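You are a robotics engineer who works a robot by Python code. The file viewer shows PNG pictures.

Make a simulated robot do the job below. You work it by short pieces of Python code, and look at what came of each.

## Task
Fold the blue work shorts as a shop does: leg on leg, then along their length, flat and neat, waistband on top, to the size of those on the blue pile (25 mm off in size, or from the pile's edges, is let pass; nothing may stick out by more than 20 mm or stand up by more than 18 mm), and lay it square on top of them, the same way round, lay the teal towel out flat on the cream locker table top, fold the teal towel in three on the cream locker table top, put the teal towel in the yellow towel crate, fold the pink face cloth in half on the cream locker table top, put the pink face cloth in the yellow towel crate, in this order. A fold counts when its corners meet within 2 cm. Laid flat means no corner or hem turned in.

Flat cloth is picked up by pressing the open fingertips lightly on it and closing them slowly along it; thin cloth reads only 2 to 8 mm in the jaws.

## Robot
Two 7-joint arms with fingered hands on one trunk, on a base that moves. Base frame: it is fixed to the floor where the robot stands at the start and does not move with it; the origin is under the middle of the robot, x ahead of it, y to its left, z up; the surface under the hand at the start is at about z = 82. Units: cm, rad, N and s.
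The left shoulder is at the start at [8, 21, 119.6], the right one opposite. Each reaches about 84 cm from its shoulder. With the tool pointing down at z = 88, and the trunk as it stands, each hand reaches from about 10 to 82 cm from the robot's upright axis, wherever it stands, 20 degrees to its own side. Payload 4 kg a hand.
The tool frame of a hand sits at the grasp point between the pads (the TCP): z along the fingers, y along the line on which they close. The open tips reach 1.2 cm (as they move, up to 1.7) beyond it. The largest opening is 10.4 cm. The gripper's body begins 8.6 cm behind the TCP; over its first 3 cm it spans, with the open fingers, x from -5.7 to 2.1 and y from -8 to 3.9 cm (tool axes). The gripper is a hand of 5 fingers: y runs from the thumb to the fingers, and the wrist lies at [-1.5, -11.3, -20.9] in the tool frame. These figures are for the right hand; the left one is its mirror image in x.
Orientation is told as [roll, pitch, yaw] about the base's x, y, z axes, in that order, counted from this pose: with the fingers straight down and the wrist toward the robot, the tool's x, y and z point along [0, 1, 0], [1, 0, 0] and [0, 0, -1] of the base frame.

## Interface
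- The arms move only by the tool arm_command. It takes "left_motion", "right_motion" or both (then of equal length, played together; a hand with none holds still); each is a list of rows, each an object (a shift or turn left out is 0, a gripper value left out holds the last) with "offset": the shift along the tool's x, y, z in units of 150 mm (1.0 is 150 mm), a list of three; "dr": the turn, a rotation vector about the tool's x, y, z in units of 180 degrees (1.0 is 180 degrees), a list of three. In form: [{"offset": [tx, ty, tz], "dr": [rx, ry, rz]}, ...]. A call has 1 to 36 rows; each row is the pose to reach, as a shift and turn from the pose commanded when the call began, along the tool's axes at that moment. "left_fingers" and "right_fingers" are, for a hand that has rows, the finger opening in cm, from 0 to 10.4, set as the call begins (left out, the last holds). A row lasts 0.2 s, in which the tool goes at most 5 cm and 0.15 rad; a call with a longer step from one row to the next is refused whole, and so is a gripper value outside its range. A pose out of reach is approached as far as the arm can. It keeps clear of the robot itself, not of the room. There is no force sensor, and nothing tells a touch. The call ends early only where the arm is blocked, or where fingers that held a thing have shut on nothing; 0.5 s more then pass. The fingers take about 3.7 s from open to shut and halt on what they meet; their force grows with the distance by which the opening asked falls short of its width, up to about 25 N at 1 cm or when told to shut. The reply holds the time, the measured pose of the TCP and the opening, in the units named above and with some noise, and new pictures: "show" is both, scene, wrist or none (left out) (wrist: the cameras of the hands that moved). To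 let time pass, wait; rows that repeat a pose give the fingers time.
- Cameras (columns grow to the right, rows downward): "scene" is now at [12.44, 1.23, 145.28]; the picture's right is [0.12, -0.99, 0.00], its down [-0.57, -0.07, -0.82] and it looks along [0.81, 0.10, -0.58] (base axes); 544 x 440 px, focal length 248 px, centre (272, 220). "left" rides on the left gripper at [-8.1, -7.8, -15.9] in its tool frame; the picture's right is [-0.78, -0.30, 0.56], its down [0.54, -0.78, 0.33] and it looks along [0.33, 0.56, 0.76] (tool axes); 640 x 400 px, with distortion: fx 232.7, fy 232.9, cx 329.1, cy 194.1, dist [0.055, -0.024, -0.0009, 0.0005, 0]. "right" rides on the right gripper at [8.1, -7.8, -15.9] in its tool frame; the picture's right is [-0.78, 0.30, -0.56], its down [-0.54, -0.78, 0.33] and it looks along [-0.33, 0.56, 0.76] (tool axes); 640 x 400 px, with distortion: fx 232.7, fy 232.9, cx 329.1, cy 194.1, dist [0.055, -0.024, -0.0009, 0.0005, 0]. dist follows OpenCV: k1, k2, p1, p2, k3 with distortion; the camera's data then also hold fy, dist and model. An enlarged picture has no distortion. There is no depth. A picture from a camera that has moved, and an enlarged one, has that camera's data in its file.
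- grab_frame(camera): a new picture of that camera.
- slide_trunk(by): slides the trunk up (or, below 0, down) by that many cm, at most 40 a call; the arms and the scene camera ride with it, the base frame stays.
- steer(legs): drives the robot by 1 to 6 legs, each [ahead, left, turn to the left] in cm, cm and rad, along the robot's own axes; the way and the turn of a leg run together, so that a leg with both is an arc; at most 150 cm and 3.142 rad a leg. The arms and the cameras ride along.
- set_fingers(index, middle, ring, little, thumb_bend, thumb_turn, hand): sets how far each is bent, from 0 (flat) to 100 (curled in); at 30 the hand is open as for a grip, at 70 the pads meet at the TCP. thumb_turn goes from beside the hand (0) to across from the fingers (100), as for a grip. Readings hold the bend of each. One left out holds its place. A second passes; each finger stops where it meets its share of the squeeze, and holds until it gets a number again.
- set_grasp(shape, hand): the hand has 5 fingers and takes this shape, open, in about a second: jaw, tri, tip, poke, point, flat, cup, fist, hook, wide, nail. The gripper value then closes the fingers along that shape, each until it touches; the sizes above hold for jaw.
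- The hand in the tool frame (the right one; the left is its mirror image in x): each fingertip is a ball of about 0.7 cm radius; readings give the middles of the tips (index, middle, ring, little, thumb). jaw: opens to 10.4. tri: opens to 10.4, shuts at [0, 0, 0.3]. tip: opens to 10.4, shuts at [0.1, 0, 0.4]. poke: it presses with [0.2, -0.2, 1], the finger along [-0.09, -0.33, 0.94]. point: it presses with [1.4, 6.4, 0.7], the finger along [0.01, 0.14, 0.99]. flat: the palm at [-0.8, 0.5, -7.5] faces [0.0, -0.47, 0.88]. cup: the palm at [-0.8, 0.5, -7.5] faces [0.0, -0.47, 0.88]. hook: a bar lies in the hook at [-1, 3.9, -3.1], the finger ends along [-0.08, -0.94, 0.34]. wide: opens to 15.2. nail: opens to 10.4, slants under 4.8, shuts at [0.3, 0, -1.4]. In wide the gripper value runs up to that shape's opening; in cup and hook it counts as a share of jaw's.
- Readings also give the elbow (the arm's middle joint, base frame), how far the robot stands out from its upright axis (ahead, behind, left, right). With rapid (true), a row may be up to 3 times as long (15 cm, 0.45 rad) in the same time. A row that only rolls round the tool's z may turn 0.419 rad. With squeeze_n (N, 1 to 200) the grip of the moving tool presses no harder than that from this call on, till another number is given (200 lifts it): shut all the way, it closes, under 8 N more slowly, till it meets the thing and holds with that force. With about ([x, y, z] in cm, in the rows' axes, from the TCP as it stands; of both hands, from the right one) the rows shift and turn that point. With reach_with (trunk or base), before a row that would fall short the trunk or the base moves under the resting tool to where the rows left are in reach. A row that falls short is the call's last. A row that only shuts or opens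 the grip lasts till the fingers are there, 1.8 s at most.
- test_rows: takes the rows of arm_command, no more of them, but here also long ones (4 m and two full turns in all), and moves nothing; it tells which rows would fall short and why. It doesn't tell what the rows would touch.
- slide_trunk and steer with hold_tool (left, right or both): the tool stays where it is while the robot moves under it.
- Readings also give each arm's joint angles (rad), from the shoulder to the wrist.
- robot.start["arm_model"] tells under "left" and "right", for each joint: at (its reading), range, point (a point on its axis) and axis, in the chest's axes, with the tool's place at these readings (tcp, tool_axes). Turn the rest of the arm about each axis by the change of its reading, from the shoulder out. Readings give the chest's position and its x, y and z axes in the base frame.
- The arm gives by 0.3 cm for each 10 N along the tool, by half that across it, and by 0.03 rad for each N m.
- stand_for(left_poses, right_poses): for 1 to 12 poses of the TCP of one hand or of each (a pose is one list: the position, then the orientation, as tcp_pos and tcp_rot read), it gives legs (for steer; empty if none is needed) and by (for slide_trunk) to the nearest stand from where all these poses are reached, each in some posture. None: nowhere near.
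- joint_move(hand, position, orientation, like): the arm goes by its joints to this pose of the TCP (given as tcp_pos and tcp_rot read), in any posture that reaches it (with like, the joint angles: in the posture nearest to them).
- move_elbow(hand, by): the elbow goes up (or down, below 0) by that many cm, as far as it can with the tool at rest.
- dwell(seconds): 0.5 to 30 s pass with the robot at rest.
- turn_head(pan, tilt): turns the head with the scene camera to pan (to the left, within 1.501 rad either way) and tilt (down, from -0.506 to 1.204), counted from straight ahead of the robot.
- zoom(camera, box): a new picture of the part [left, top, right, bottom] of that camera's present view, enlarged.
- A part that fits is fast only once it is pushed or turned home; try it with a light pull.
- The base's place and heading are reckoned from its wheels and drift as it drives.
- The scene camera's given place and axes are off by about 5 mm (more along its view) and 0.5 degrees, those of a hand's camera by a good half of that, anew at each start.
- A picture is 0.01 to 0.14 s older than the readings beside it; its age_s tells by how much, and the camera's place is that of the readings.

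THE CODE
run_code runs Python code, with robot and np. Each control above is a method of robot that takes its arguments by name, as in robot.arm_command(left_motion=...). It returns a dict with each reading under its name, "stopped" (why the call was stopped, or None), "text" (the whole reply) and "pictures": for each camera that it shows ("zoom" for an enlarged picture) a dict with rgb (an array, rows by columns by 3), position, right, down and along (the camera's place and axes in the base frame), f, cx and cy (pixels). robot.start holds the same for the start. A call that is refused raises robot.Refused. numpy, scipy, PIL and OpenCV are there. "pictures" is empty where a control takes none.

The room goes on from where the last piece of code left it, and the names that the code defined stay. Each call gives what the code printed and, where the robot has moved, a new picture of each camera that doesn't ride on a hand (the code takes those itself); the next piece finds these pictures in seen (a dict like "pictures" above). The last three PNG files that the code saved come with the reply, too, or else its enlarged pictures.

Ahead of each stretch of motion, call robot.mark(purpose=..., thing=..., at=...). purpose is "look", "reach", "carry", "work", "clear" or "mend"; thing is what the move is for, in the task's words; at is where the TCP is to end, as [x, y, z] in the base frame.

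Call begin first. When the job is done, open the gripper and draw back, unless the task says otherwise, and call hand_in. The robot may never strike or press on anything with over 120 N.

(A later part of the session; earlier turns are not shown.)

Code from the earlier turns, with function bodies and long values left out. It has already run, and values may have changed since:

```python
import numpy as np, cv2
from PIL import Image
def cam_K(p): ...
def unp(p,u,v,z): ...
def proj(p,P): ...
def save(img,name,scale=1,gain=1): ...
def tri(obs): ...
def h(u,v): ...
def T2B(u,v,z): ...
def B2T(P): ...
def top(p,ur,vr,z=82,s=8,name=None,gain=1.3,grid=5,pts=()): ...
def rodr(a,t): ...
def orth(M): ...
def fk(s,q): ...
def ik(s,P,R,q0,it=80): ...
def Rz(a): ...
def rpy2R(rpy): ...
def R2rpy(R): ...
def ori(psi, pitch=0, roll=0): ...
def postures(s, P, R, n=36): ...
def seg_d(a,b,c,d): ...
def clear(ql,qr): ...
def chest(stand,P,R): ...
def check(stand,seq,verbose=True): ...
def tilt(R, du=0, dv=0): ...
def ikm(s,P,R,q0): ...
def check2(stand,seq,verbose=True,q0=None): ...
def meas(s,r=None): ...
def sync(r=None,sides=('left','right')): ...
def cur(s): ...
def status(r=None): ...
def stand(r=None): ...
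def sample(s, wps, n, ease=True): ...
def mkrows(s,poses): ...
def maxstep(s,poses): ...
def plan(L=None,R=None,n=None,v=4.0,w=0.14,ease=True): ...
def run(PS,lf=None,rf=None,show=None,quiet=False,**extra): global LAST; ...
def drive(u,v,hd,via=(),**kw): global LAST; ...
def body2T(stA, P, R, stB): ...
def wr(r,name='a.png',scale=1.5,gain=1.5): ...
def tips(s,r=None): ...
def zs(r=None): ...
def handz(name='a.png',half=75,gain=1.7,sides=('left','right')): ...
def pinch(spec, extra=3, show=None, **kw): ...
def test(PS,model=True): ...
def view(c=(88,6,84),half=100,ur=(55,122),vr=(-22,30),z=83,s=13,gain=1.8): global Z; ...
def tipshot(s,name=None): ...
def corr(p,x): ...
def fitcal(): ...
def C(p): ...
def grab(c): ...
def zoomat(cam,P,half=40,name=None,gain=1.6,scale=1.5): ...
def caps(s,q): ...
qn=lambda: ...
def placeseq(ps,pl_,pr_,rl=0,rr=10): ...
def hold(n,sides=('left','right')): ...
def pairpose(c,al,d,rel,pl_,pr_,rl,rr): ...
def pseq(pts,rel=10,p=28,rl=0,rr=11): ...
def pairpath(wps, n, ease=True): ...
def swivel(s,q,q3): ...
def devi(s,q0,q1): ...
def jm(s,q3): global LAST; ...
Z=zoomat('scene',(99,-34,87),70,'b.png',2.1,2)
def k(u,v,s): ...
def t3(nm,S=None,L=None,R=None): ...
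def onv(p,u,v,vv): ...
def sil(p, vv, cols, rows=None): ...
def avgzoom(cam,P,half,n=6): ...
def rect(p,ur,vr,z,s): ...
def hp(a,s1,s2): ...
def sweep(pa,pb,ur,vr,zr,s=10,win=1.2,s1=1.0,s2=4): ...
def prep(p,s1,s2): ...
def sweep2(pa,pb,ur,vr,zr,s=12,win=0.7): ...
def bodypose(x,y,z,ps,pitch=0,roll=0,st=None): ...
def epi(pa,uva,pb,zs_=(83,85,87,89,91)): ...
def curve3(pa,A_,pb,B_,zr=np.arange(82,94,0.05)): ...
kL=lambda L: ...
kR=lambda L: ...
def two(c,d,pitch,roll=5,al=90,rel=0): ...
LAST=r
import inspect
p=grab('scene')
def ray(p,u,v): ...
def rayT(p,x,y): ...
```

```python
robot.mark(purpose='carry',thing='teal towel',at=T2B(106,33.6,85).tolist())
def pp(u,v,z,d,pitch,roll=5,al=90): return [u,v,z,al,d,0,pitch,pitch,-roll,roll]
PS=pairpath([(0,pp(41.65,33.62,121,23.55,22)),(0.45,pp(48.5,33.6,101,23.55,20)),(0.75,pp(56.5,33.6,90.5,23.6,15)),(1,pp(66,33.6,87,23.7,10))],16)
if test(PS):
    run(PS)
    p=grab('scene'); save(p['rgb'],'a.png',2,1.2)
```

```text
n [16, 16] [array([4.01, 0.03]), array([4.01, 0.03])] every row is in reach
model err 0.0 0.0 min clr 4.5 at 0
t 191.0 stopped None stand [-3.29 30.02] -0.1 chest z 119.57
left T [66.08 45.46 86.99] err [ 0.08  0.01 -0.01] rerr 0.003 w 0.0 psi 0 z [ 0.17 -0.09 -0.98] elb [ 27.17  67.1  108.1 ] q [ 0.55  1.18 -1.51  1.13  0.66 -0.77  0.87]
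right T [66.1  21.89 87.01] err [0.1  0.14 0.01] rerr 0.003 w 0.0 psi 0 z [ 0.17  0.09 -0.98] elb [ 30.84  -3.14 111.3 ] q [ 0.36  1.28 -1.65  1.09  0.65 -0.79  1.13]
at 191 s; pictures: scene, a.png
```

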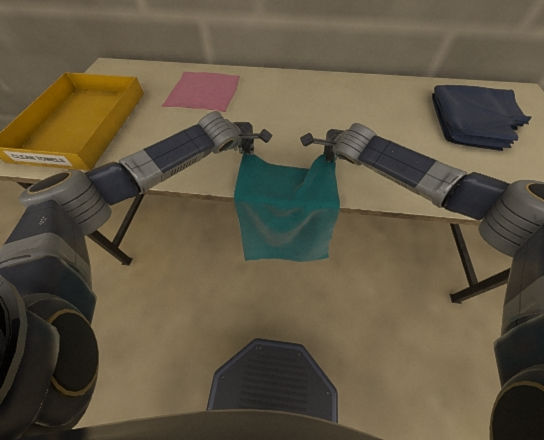

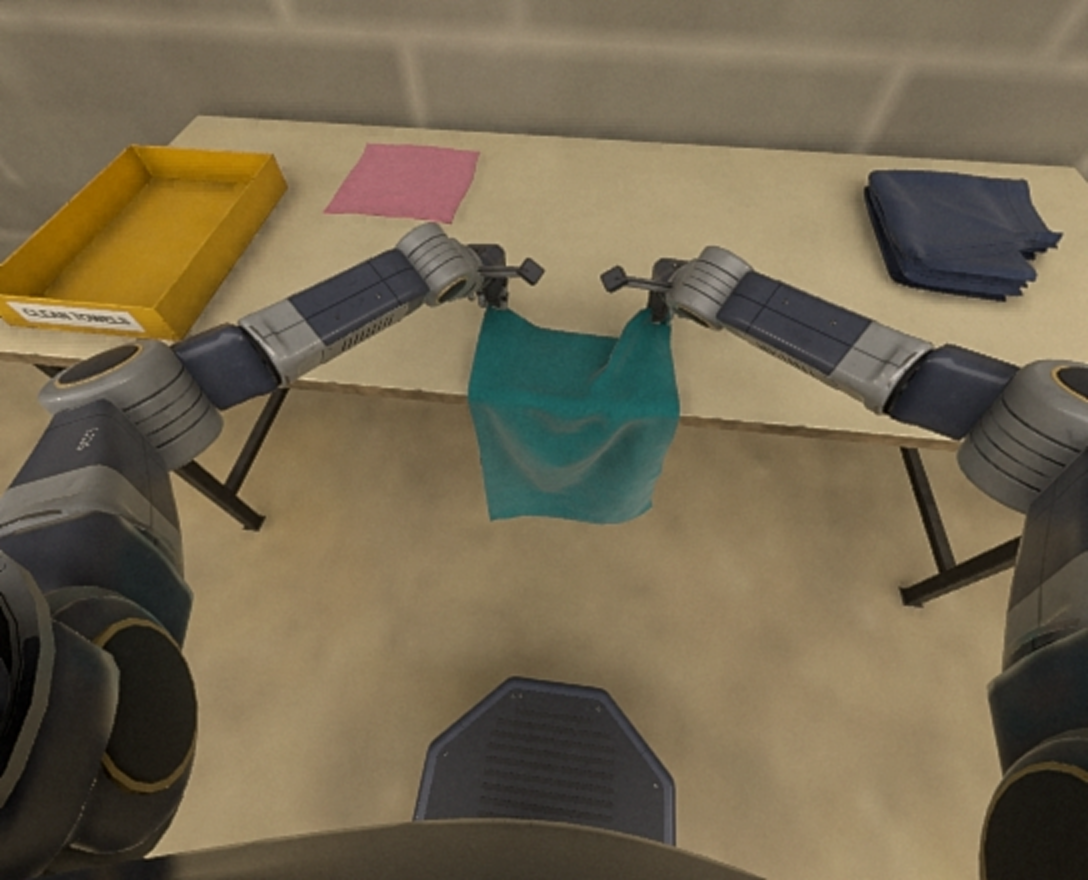

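```python
for (x,y) in [(490,520),(648,513),(570,518)]:
    o,d=rayT(p,*h(x,y)); u=52; print(np.round(o+d*(u-o[0])/d[0],1))
for (x,y) in [(469,401),(679,411)]: print(B2T(unp(p,*h(x,y),82.3)))
view(c=(58,33,83),half=70,ur=(45,75),vr=(12,55),z=82.4,s=18)
handz()
```

```text
[52.  49.2 35. ]
[52.  15.4 48.5]
[52.  31.  41.5]
[50.48 47.69 82.3 ]
[52.66 16.87 82.3 ]
at 194 s; pictures: b.png, c.png, a.png
```

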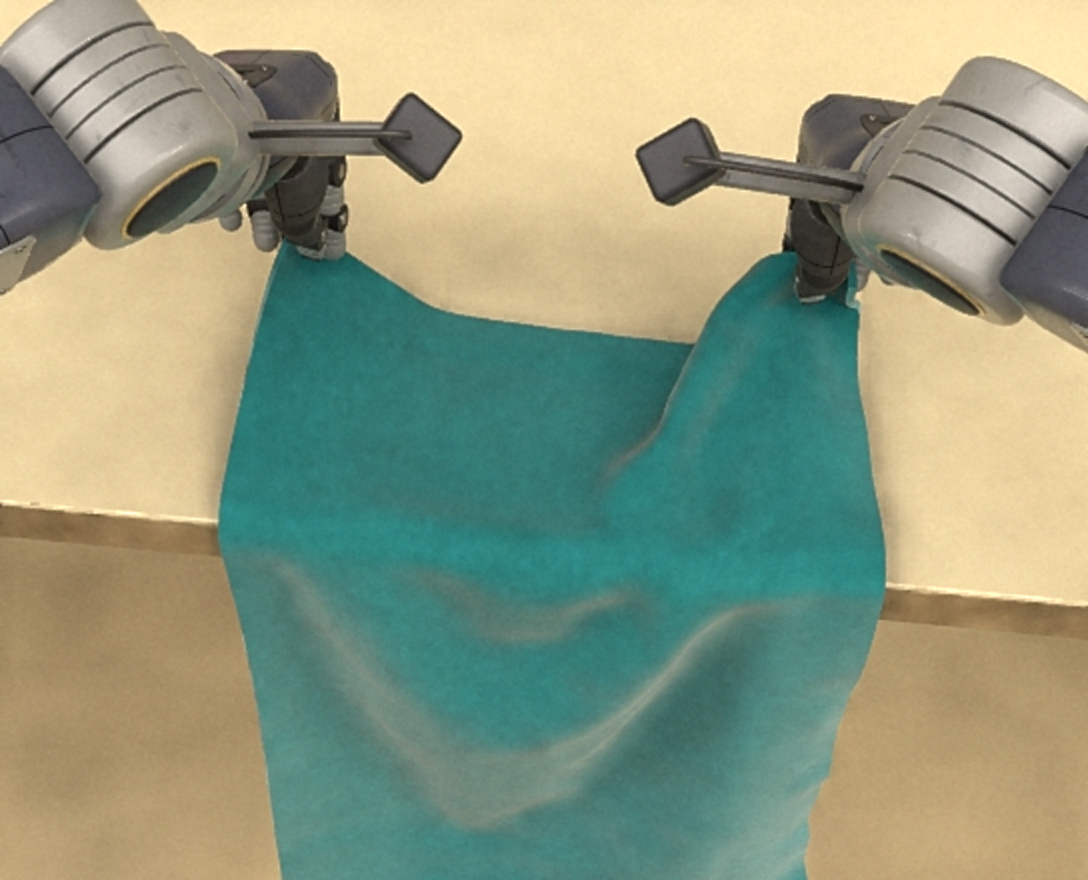

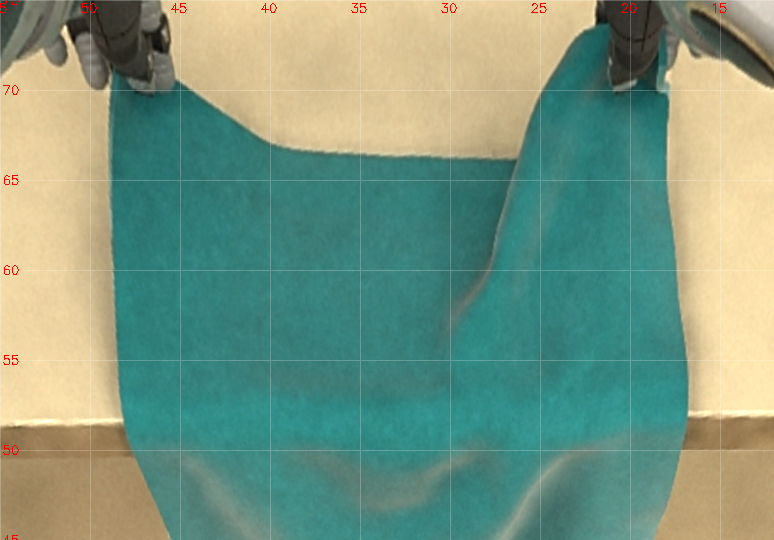

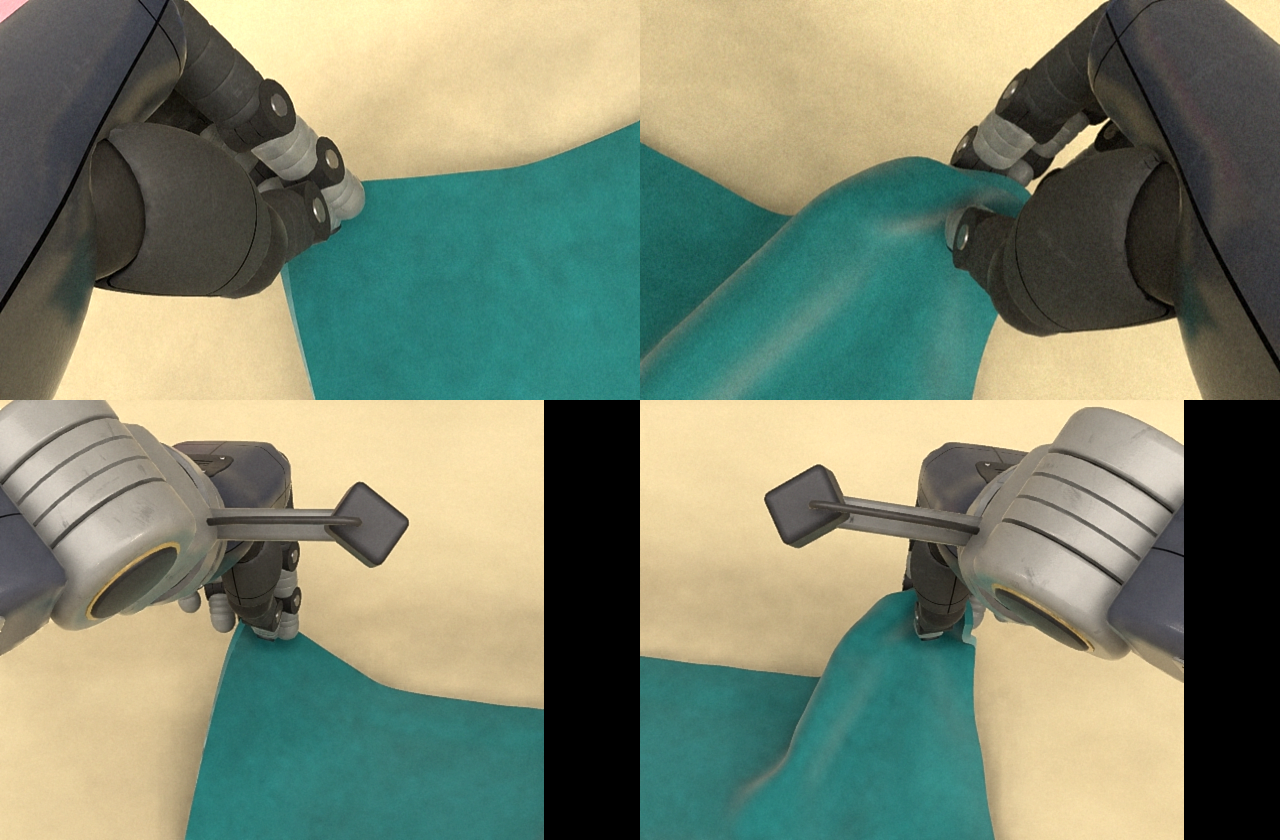

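```python
r=drive(37,30,0)
view(c=(84,33,83),half=150,ur=(48,118),vr=(8,58),z=82.4,s=13,gain=1.5)
handz()
```

```text
legs [[40.29  0.    0.  ]]
t 197.3 stopped None stand [37.61 29.93] -0.3 chest z 119.58
left T [107.01  45.11  87.1 ] err [0. 0. 0.] rerr 0.0 w 0.0 psi 0 z [ 0.18 -0.09 -0.98] elb [ 68.38  67.02 108.1 ] q [ 0.55  1.18 -1.51  1.14  0.66 -0.77  0.87]
right T [106.85  21.44  87.11] err [0. 0. 0.] rerr 0.0 w 0.0 psi 0 z [ 0.18  0.09 -0.98] elb [ 71.55  -3.29 111.2 ] q [ 0.37  1.28 -1.66  1.09  0.65 -0.79  1.14]
at 197 s; pictures: scene, b.png, c.png, a.png
```

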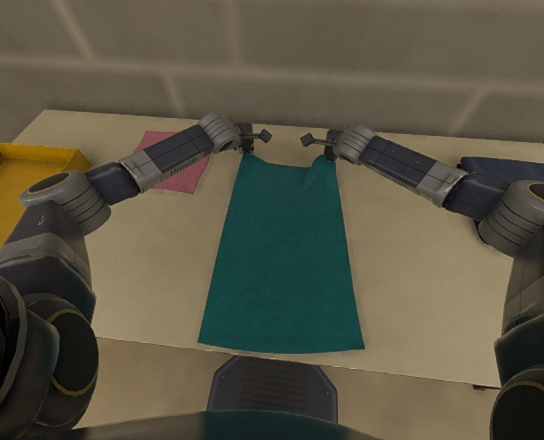

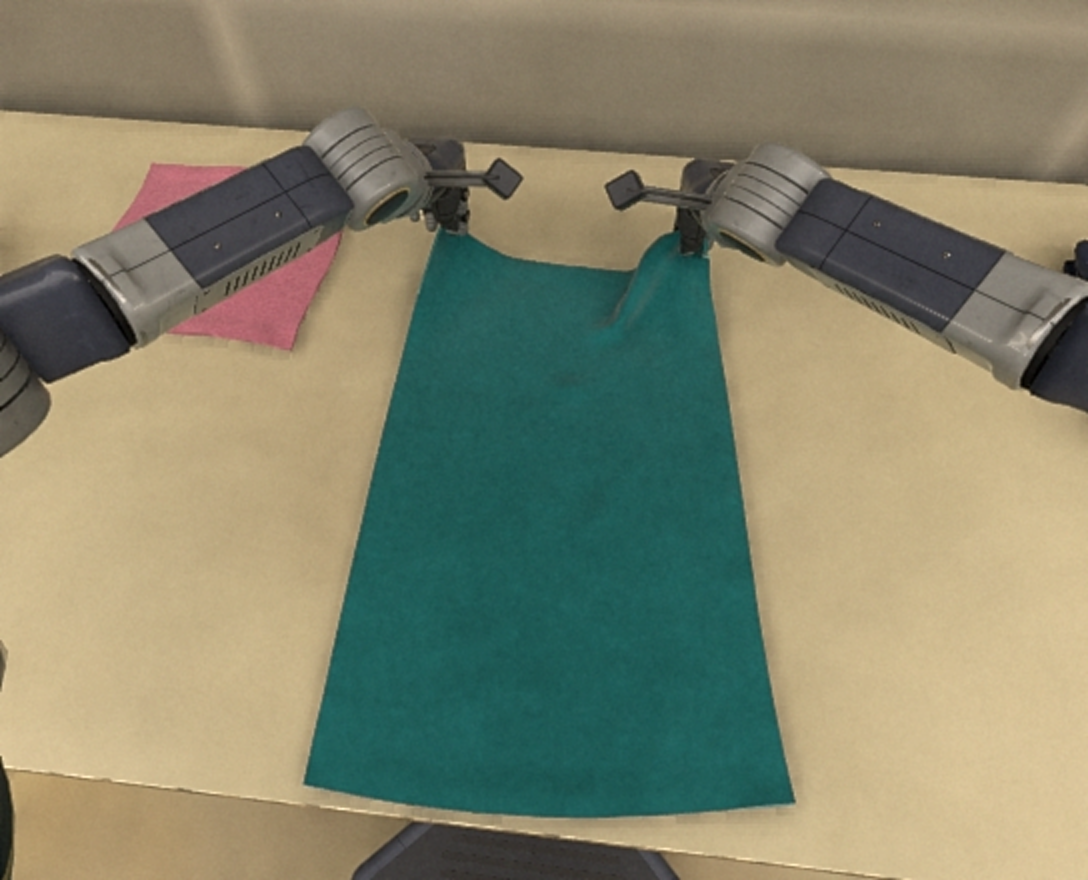

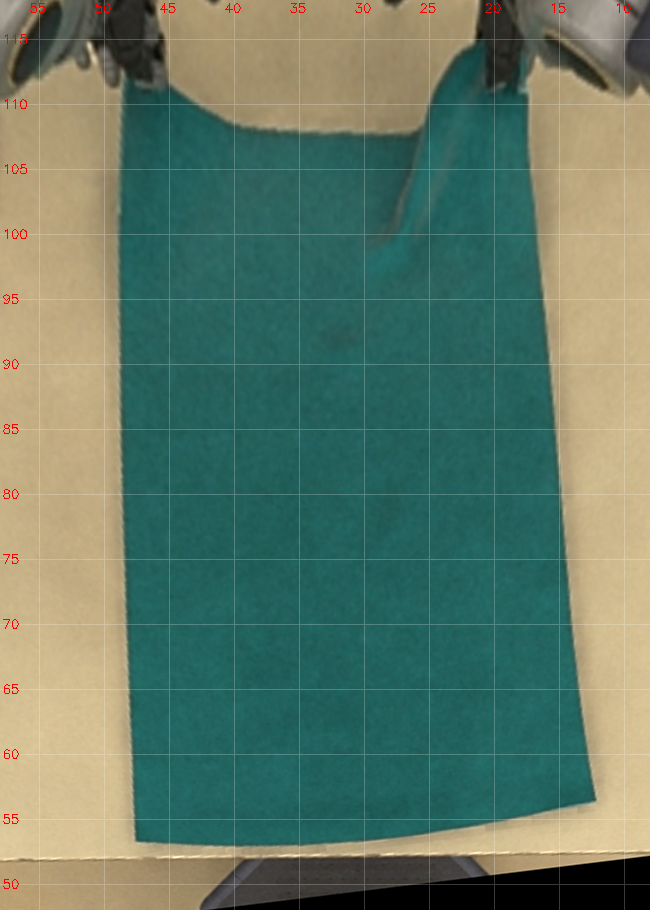

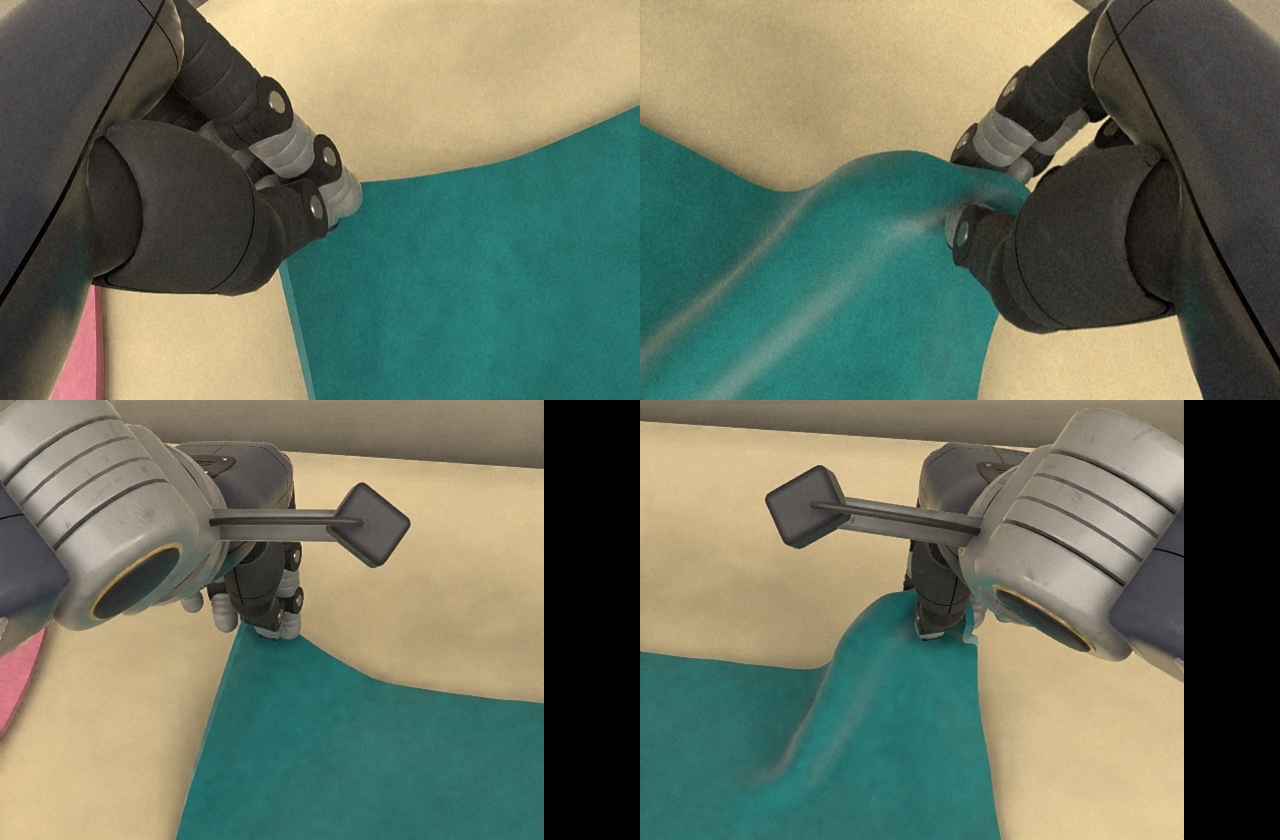

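```python
robot.mark(purpose='work',thing='teal towel',at=T2B(110.5,46,84.4).tolist())
PS=plan(L=[(0.6,(109.6,46.0,86.3),ori(0,5,-4)),(1,(110.7,46.1,84.5),ori(0,2,-3))],R=[(0.6,(107.6,17.9,86.3),ori(0,5,4)),(1,(108.2,17.3,84.6),ori(0,0,3))],n=8)
if test(PS):
    run(PS)
    view(c=(84,33,83),half=150,ur=(48,118),vr=(8,58),z=82.4,s=13,gain=1.5)
    handz()
```

```text
n [8, 8] [array([0.76, 0.03]), array([1.02, 0.03])] every row is in reach
model err 0.0 0.0 min clr 5.3 at 0
t 199.3 stopped None stand [37.62 29.93] -0.3 chest z 119.57
left T [110.88  46.06  84.39] err [ 0.18 -0.04 -0.11] rerr 0.005 w 0.0 psi 0 z [ 0.04 -0.05 -1.  ] elb [ 71.74  62.06 109.3 ] q [ 0.34  1.23 -1.44  0.73  0.94 -0.76  0.57]
right T [108.4   17.27  84.46] err [ 0.2  -0.03 -0.14] rerr 0.0 w 0.0 psi 0 z [-0.    0.05 -1.  ] elb [ 72.22  -1.88 111.4 ] q [ 0.31  1.29 -1.6   0.82  1.   -0.8   0.74]
at 199 s; pictures: scene, b.png, c.png, a.png
```

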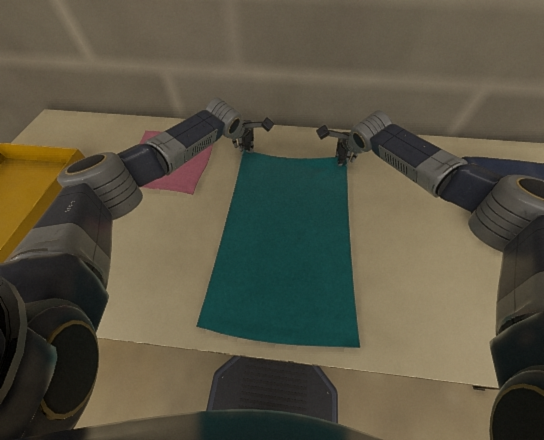

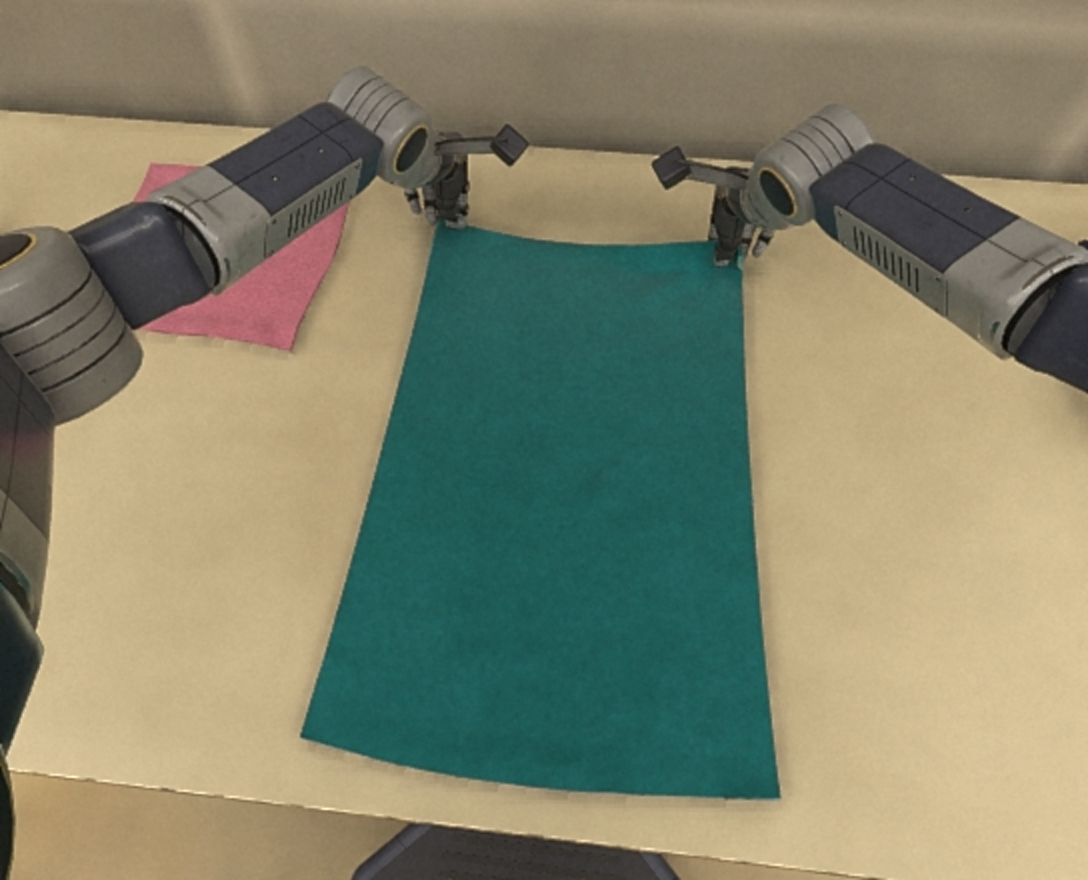

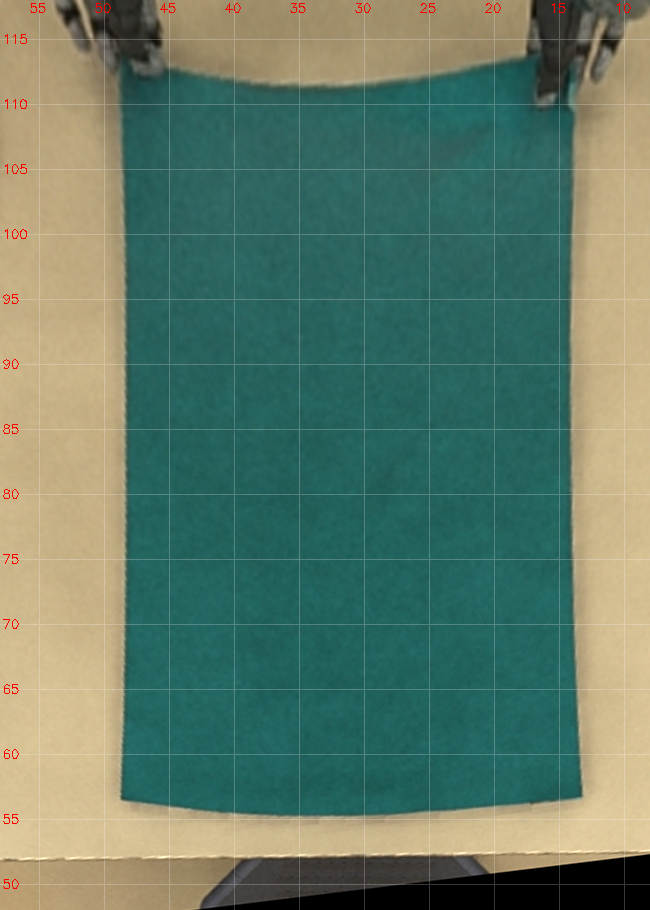

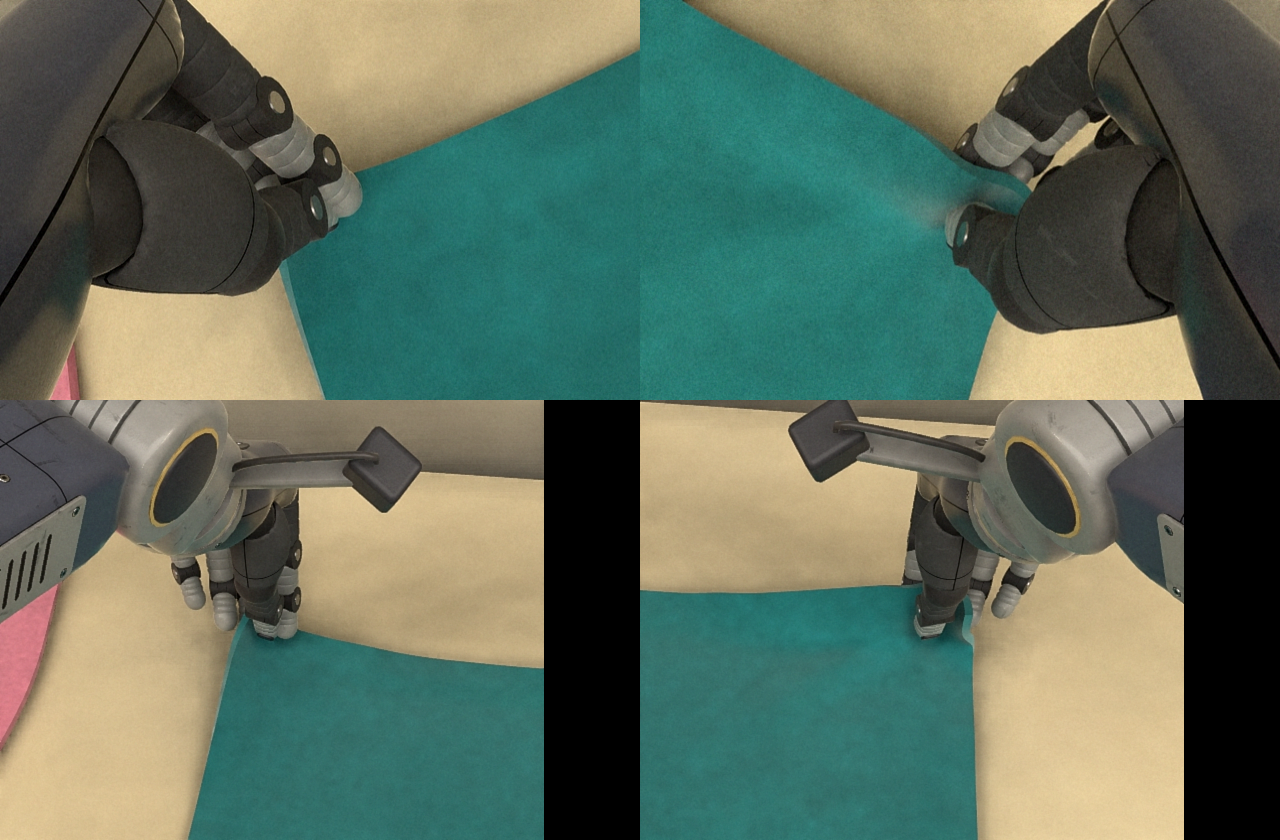

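```python
robot.mark(purpose='clear',thing='teal towel',at=T2B(112,46,92).tolist())
PS=plan(L=[(0.5,(113.0,46.3,84.4),ori(0,8,-3)),(0.68,(114.4,46.4,85.2),ori(0,12,-3)),(1,(112.5,45.6,92),ori(0,8,-2))],
        R=[(0.5,(110.8,16.9,84.4),ori(0,4,3)),(0.68,(113.2,16.3,84.9),ori(0,10,3)),(1,(112.5,16.4,92),ori(0,8,2))],n=16,ease=False)
if test(PS):
    run(PS,lf=4.5,rf=4.5)
    view(c=(84,33,83),half=150,ur=(48,118),vr=(8,58),z=82.4,s=13,gain=1.5)
    ims=[]
    for s,P in (('left',(111,46,82.4)),('right',(111,16,82.4))):
        ims.append(zoomat(s,P,90)['rgb'])
    save(np.hstack(ims),'a.png',1,1.5)
```

```text
n [16, 16] [array([2.08, 0.02]), array([2.09, 0.04])] every row is in reach
model err 0.0 0.0 min clr 8.4 at 15
t 203.1 stopped None stand [37.62 29.93] -0.3 chest z 119.55
left T [112.66  45.63  91.9 ] err [ 0.16  0.03 -0.1 ] rerr 0.005 w 4.42 psi 0 z [ 0.14 -0.03 -0.99] elb [ 72.28  63.21 112.7 ] q [ 0.37  1.35 -1.46  0.84  0.9  -0.81  0.66]
right T [112.67  16.43  91.88] err [ 0.17  0.03 -0.12] rerr 0.005 w 4.55 psi 0 z [ 0.14  0.04 -0.99] elb [ 72.98  -1.93 114.7 ] q [ 0.3   1.41 -1.59  0.81  0.99 -0.77  0.74]
at 203 s; pictures: scene, b.png, c.png, a.png
```

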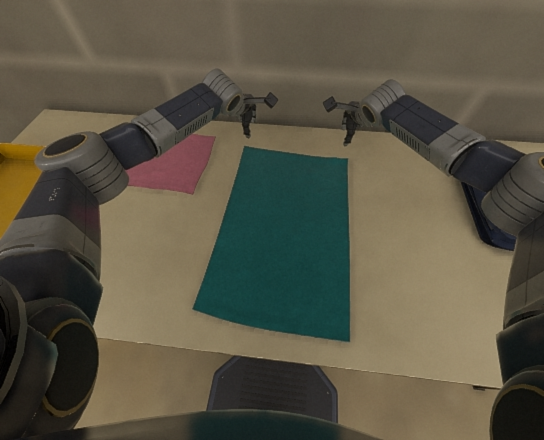

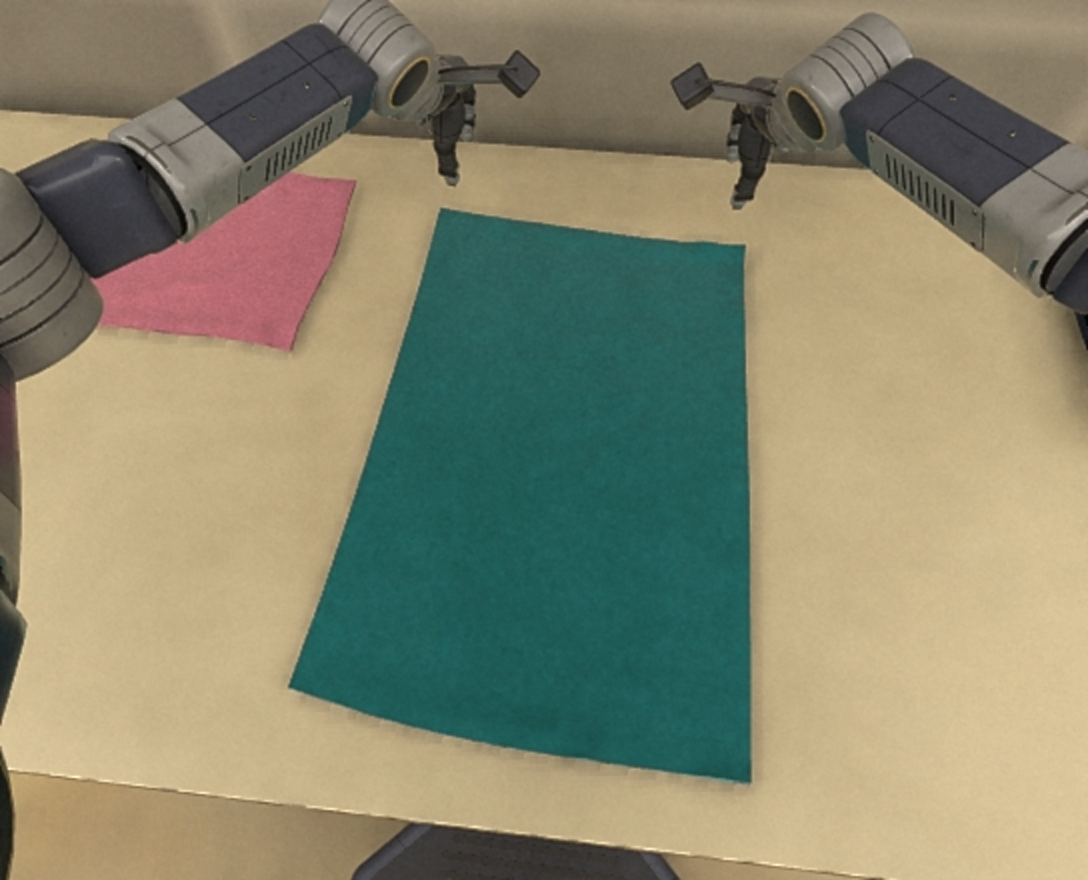

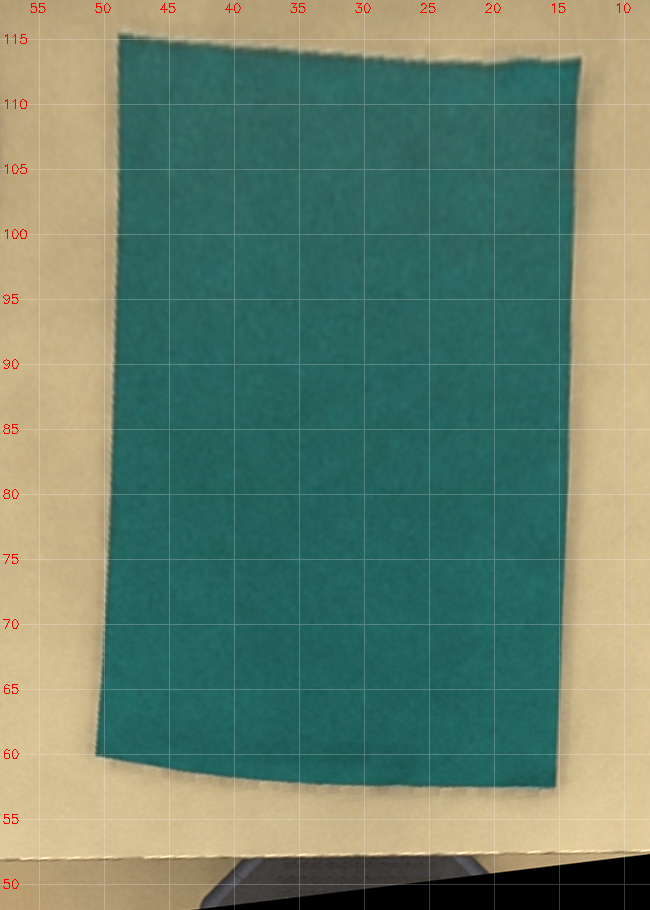

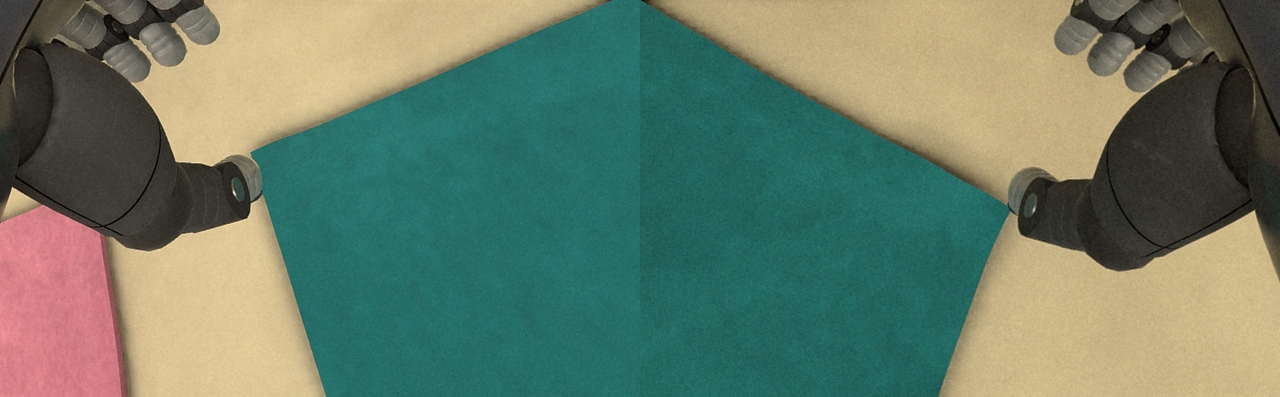

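```python
def tealmask(im):
    im=im.astype(float);return ((im[...,1]-im[...,0])>0.22*im[...,1])&(im[...,1]>15)&(im[...,2]>0.7*im[...,1])&(im[...,2]<1.25*im[...,1])
def pinkmask(im):
    im=im.astype(float);return ((im[...,0]-im[...,1])>0.25*im[...,0])&(im[...,2]>0.9*im[...,1])&(im[...,0]>40)
def outline(p,ur,vr,z,mask=tealmask,s=12):
    im=top(p,ur,vr,z=z,s=s,grid=0);m=mask(cv2.GaussianBlur(im,(0,0),1.2)).astype(np.uint8)
    m=cv2.morphologyEx(m,cv2.MORPH_OPEN,np.ones((3,3),np.uint8))
    cs,_=cv2.findContours(m,cv2.RETR_EXTERNAL,cv2.CHAIN_APPROX_NONE);c=max(cs,key=cv2.contourArea)[:,0,:].astype(float)
    return np.c_[ur[1]-(c[:,1]+.5)/s,vr[1]-(c[:,0]+.5)/s]
def corners(o): return {n:o[np.argmax(o@np.array(d))].round(2) for n,d in dict(FL=(1,1),FR=(1,-1),NL=(-1,1),NR=(-1,-1)).items()}
PLc=grab('left');PRc=grab('right')
for z in (82.4,82.9):
    print(z,'scene',corners(outline(Z,(48,120),(8,58),z)))
    print(z,'left',corners(outline(PLc,(100,120),(36,58),z))['FL'],corners(outline(PLc,(100,120),(8,30),z))['FR'])
    print(z,'right',corners(outline(PRc,(100,120),(36,58),z))['FL'],corners(outline(PRc,(100,120),(8,30),z))['FR'])
save(np.vstack([PLc['rgb'],PRc['rgb']]),'a.png',1.4,1.5)
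```

```text
82.4 scene {'FL': array([115.12,  48.46]), 'FR': array([113.12,  13.54]), 'NL': array([59.96, 50.46]), 'NR': array([57.46, 15.54])}
82.4 left [114.96  48.79] [112.71  22.38]
82.4 right [113.79  42.21] [111.88  13.46]
82.9 scene {'FL': array([114.46,  48.46]), 'FR': array([112.62,  13.71]), 'NL': array([59.79, 50.21]), 'NR': array([57.46, 15.54])}
82.9 left [114.71  48.54] [112.54  22.71]
82.9 right [113.54  41.79] [111.62  13.62]
at 203 s; pictures: a.png
```

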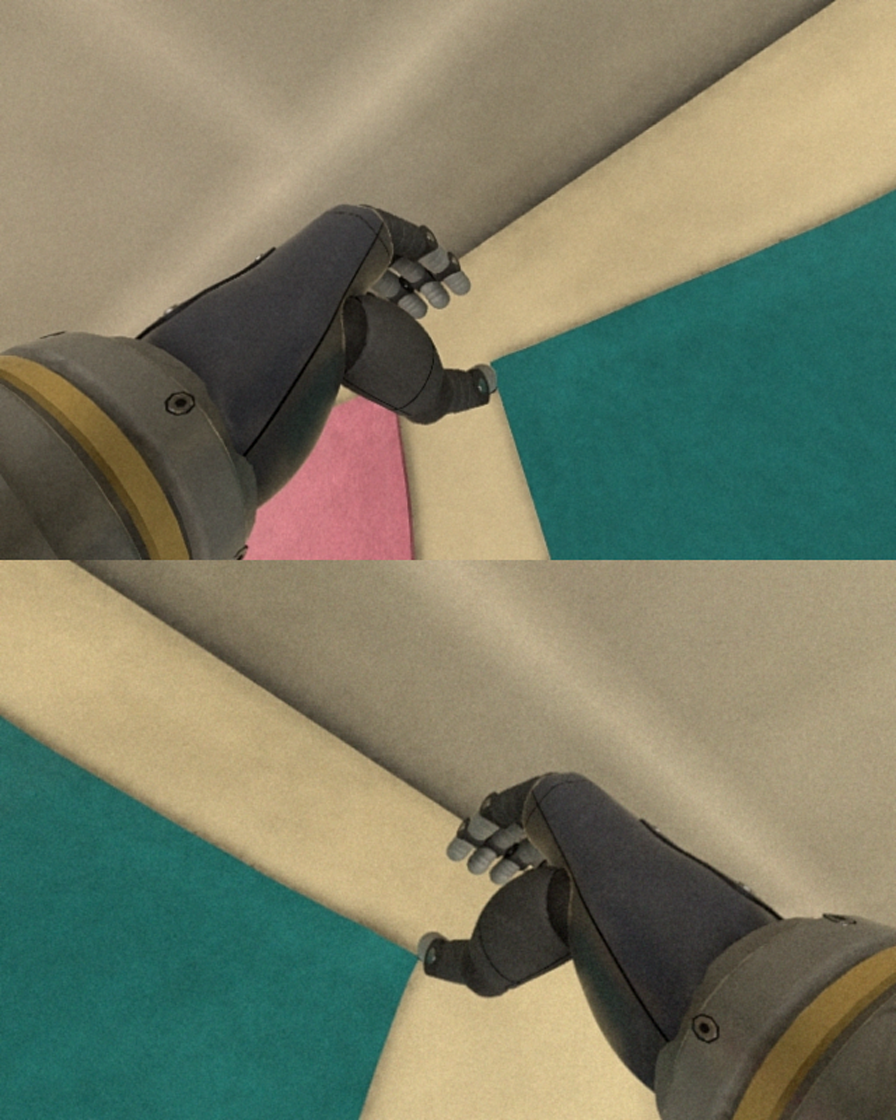

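```python
zs1=zoomat('scene',(112.5,16,82.6),25);zs2=zoomat('scene',(114.5,46,82.6),25)
zr=zoomat('right',(111.8,15,82.6),45);zl=zoomat('left',(114.5,47,82.6),45)
print(zs1['rgb'].shape,zr['rgb'].shape)
a=np.hstack([cv2.copyMakeBorder(z['rgb'],0,0,0,96,0) for z in (zs2,zs1)]);b=np.hstack([zl['rgb'],zr['rgb']])
save(np.vstack([a,b]),'a.png',1,1.7)
ims=[top(pp_,(106,118),(8,28),z=82.7,s=25,name='x.png',grid=2,gain=1.7) for pp_ in (zs1,zr)]+[top(pp_,(108,120),(34,54),z=82.7,s=25,name='x.png',grid=2,gain=1.7) for pp_ in (zs2,zl)]
Image.fromarray(np.vstack([np.hstack(ims[:2]),np.hstack(ims[2:])])).save('b.png')
```

```text
(440, 544, 3) (397, 640, 3)
at 203 s; pictures: a.png, x.png, b.png
```

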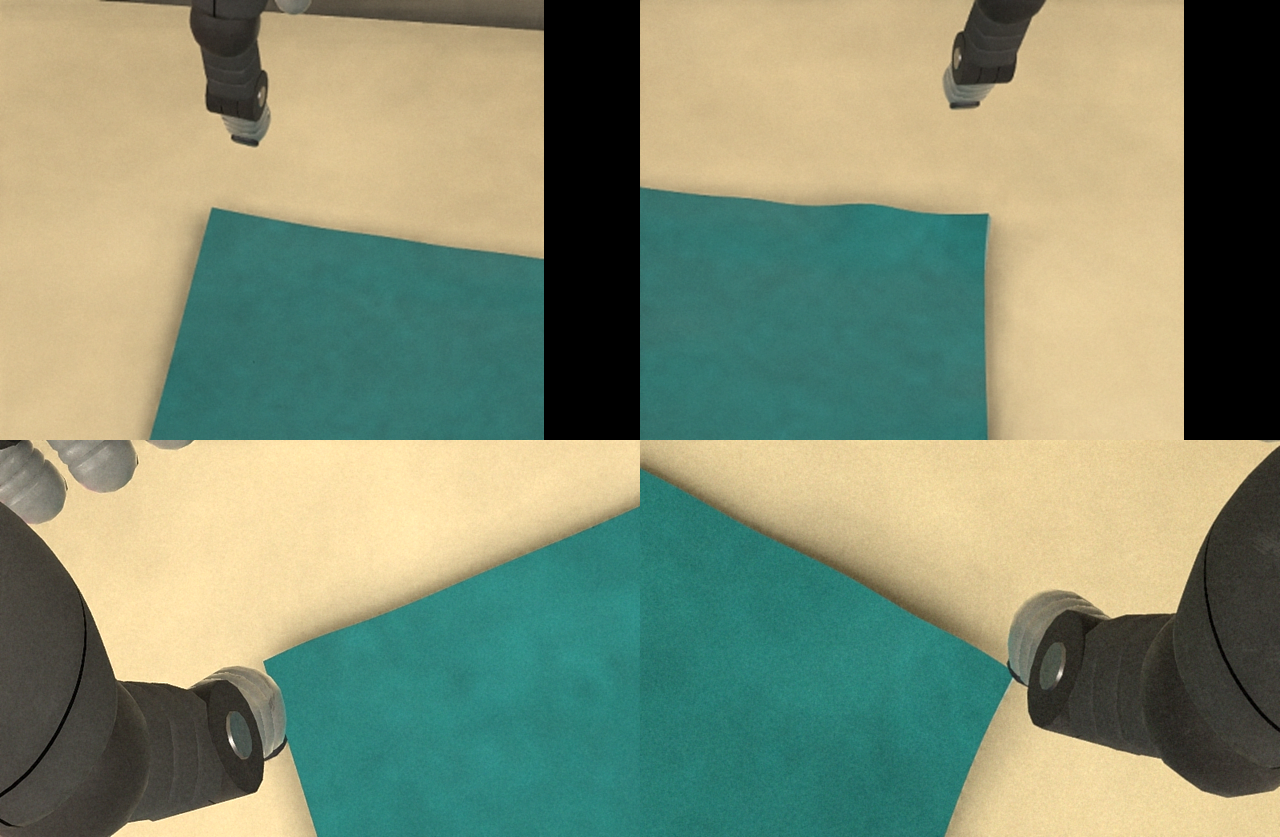

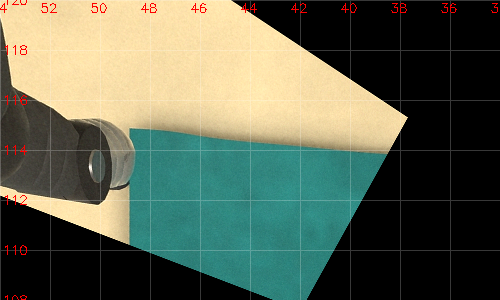

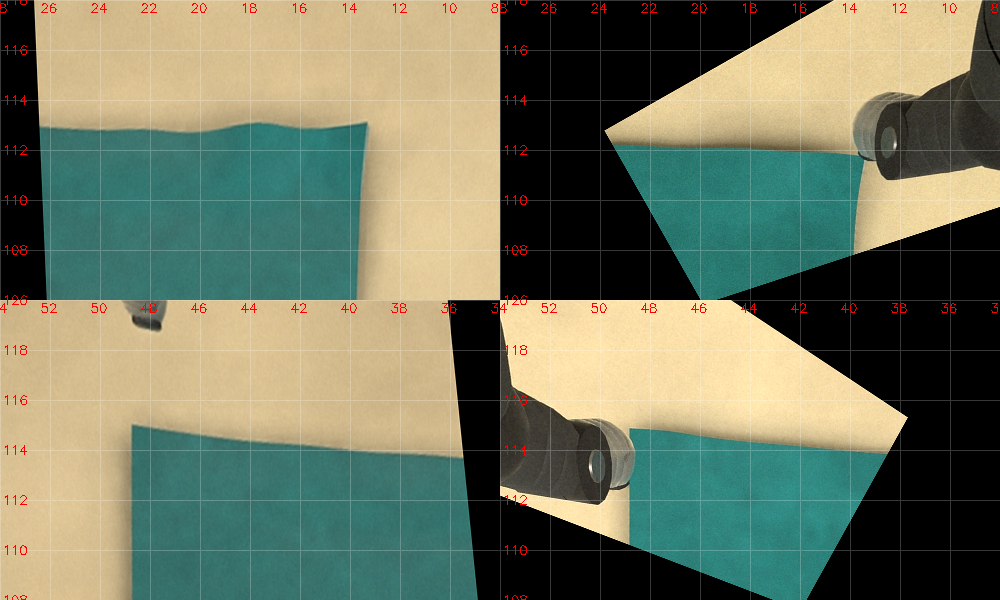

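```python
PS=plan(L=[(0.7,(114.3,46.2,85.2),ori(-3,3,0)),(1,(114.3,46.2,83.2),ori(-3,3,0))],R=[(0.7,(111.6,16.3,85.2),ori(-2,1,0)),(1,(111.6,16.3,83.2),ori(-2,1,0))],n=8)
test(PS)
o=check2(stand(),[(PS['left'][-1],PS['right'][-1])],True,qn())
for s in('left','right'):
    P,R=PS[s][-1];print(np.array([P+R@np.array(t) for t in LAST[s+'_fingertips']]))
print(robot.start['arm_model']['left'])
```

```text
n [8, 8] [array([1.62, 0.03]), array([1.58, 0.03])] every row is in reach
model err 0.0 0.0 min clr 8.2 at 7
0.0 0.0 clr 8.2 [ 0.11  1.26 -1.38  0.28  1.16 -0.64  0.22] [ 0.13  1.29 -1.59  0.49  1.08 -0.73  0.61] elz 110 111
[[117.27  45.48  82.95]
 [117.4   47.23  82.95]
 [117.51  48.77  83.37]
 [117.62  50.24  84.59]
 [111.37  46.35  82.79]]
[[114.59  16.82  82.87]
 [114.54  15.12  82.79]
 [114.53  13.44  83.28]
 [114.64  11.97  84.47]
 [108.65  16.42  82.83]]
{'at': [0.87144, 1.35926, -0.58695, 1.77133, 1.02259, -2.01481, 0.41958], 'range': [[-1.8675, 1.8675], [-1.15192, 2.16421], [-2.56563, 2.56563], [0.03491, 2.56563], [-2.86234, 2.86234], [-2.00713, 2.00713], [-3.00197, 3.00197]], 'point': [[7.64, 20.88, 7.05], [7.66, 20.89, 0.05], [13.33, 27.62, -1.82], [25.49, 43.79, -7.81], [27.86, 38.88, 0.34], [35.98, 31.37, 17.49], [40.21, 31.37, 11.91]], 'axis': [[-0.0028, -0.0009, 1.0], [0.7652, -0.6438, 0.0016], [-0.63, -0.7484, 0.2075], [0.5638, -0.6245, -0.5405], [-0.3979, 0.3681, -0.8404], [-0.3238, -0.9134, -0.2468], [-0.6042, -0.0011, 0.7968]], 'slides': [False, False, False, False, False, False, False], 'tcp': [47.39, 29.89, -3.4], 'tool_axes': [[-0.0009, 1.0, 0.0007], [1.0, 0.0009, 0.003], [0.003, 0.0007, -1.0]]}
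at 203 s; pictures: scene
```

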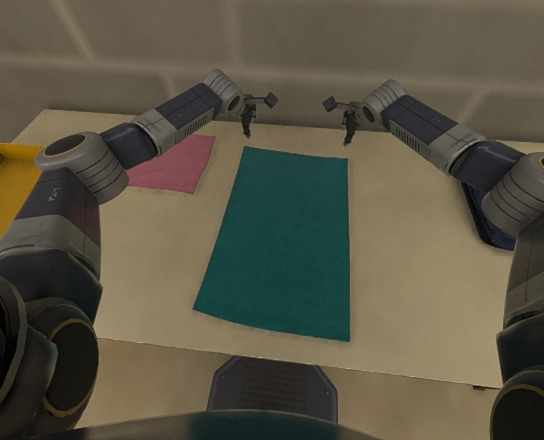

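```python
LAST=robot.dwell(seconds=1.0)
robot.mark(purpose='reach',thing='teal towel',at=T2B(114.1,46.2,83.2).tolist())
PS=plan(L=[(0.7,(114.1,46.2,85.2),ori(-3,2,0)),(1,(114.1,46.2,83.2),ori(-3,2,0))],R=[(0.7,(111.4,16.3,85.2),ori(-2,1,0)),(1,(111.4,16.3,83.2),ori(-2,1,0))],n=8)
if test(PS):
    run(PS);zs();handz()
```

```text
n [8, 8] [array([1.61, 0.03]), array([1.58, 0.03])] every row is in reach
model err 0.0 0.0 min clr 8.2 at 7
t 206.1 stopped None stand [37.62 29.93] -0.3 chest z 119.65
left T [114.33  46.16  83.46] err [ 0.23 -0.04  0.26] rerr 0.003 w 4.44 psi -3 z [ 0.04 -0.   -1.  ] elb [ 73.69  56.28 110.1 ] q [ 0.13  1.26 -1.35  0.33  1.1  -0.67  0.25]
right T [111.54  16.3   83.49] err [0.14 0.   0.29] rerr 0.002 w 4.58 psi -2 z [ 0.02 -0.   -1.  ] elb [ 73.46   2.06 111.4 ] q [ 0.17  1.29 -1.59  0.56  1.04 -0.75  0.65]
left cmd 83.2 dz 0.26 tip z [83.16 83.17 83.59 84.81 83.  ] w 4.44 [53.0, 53.0, 52.0, 53.0, 54.0, 100.0]
right cmd 83.2 dz 0.29 tip z [83.16 83.08 83.57 84.76 83.12] w 4.58 [53.0, 52.0, 53.0, 53.0, 52.0, 100.0]
at 206 s; pictures: scene, a.png
```

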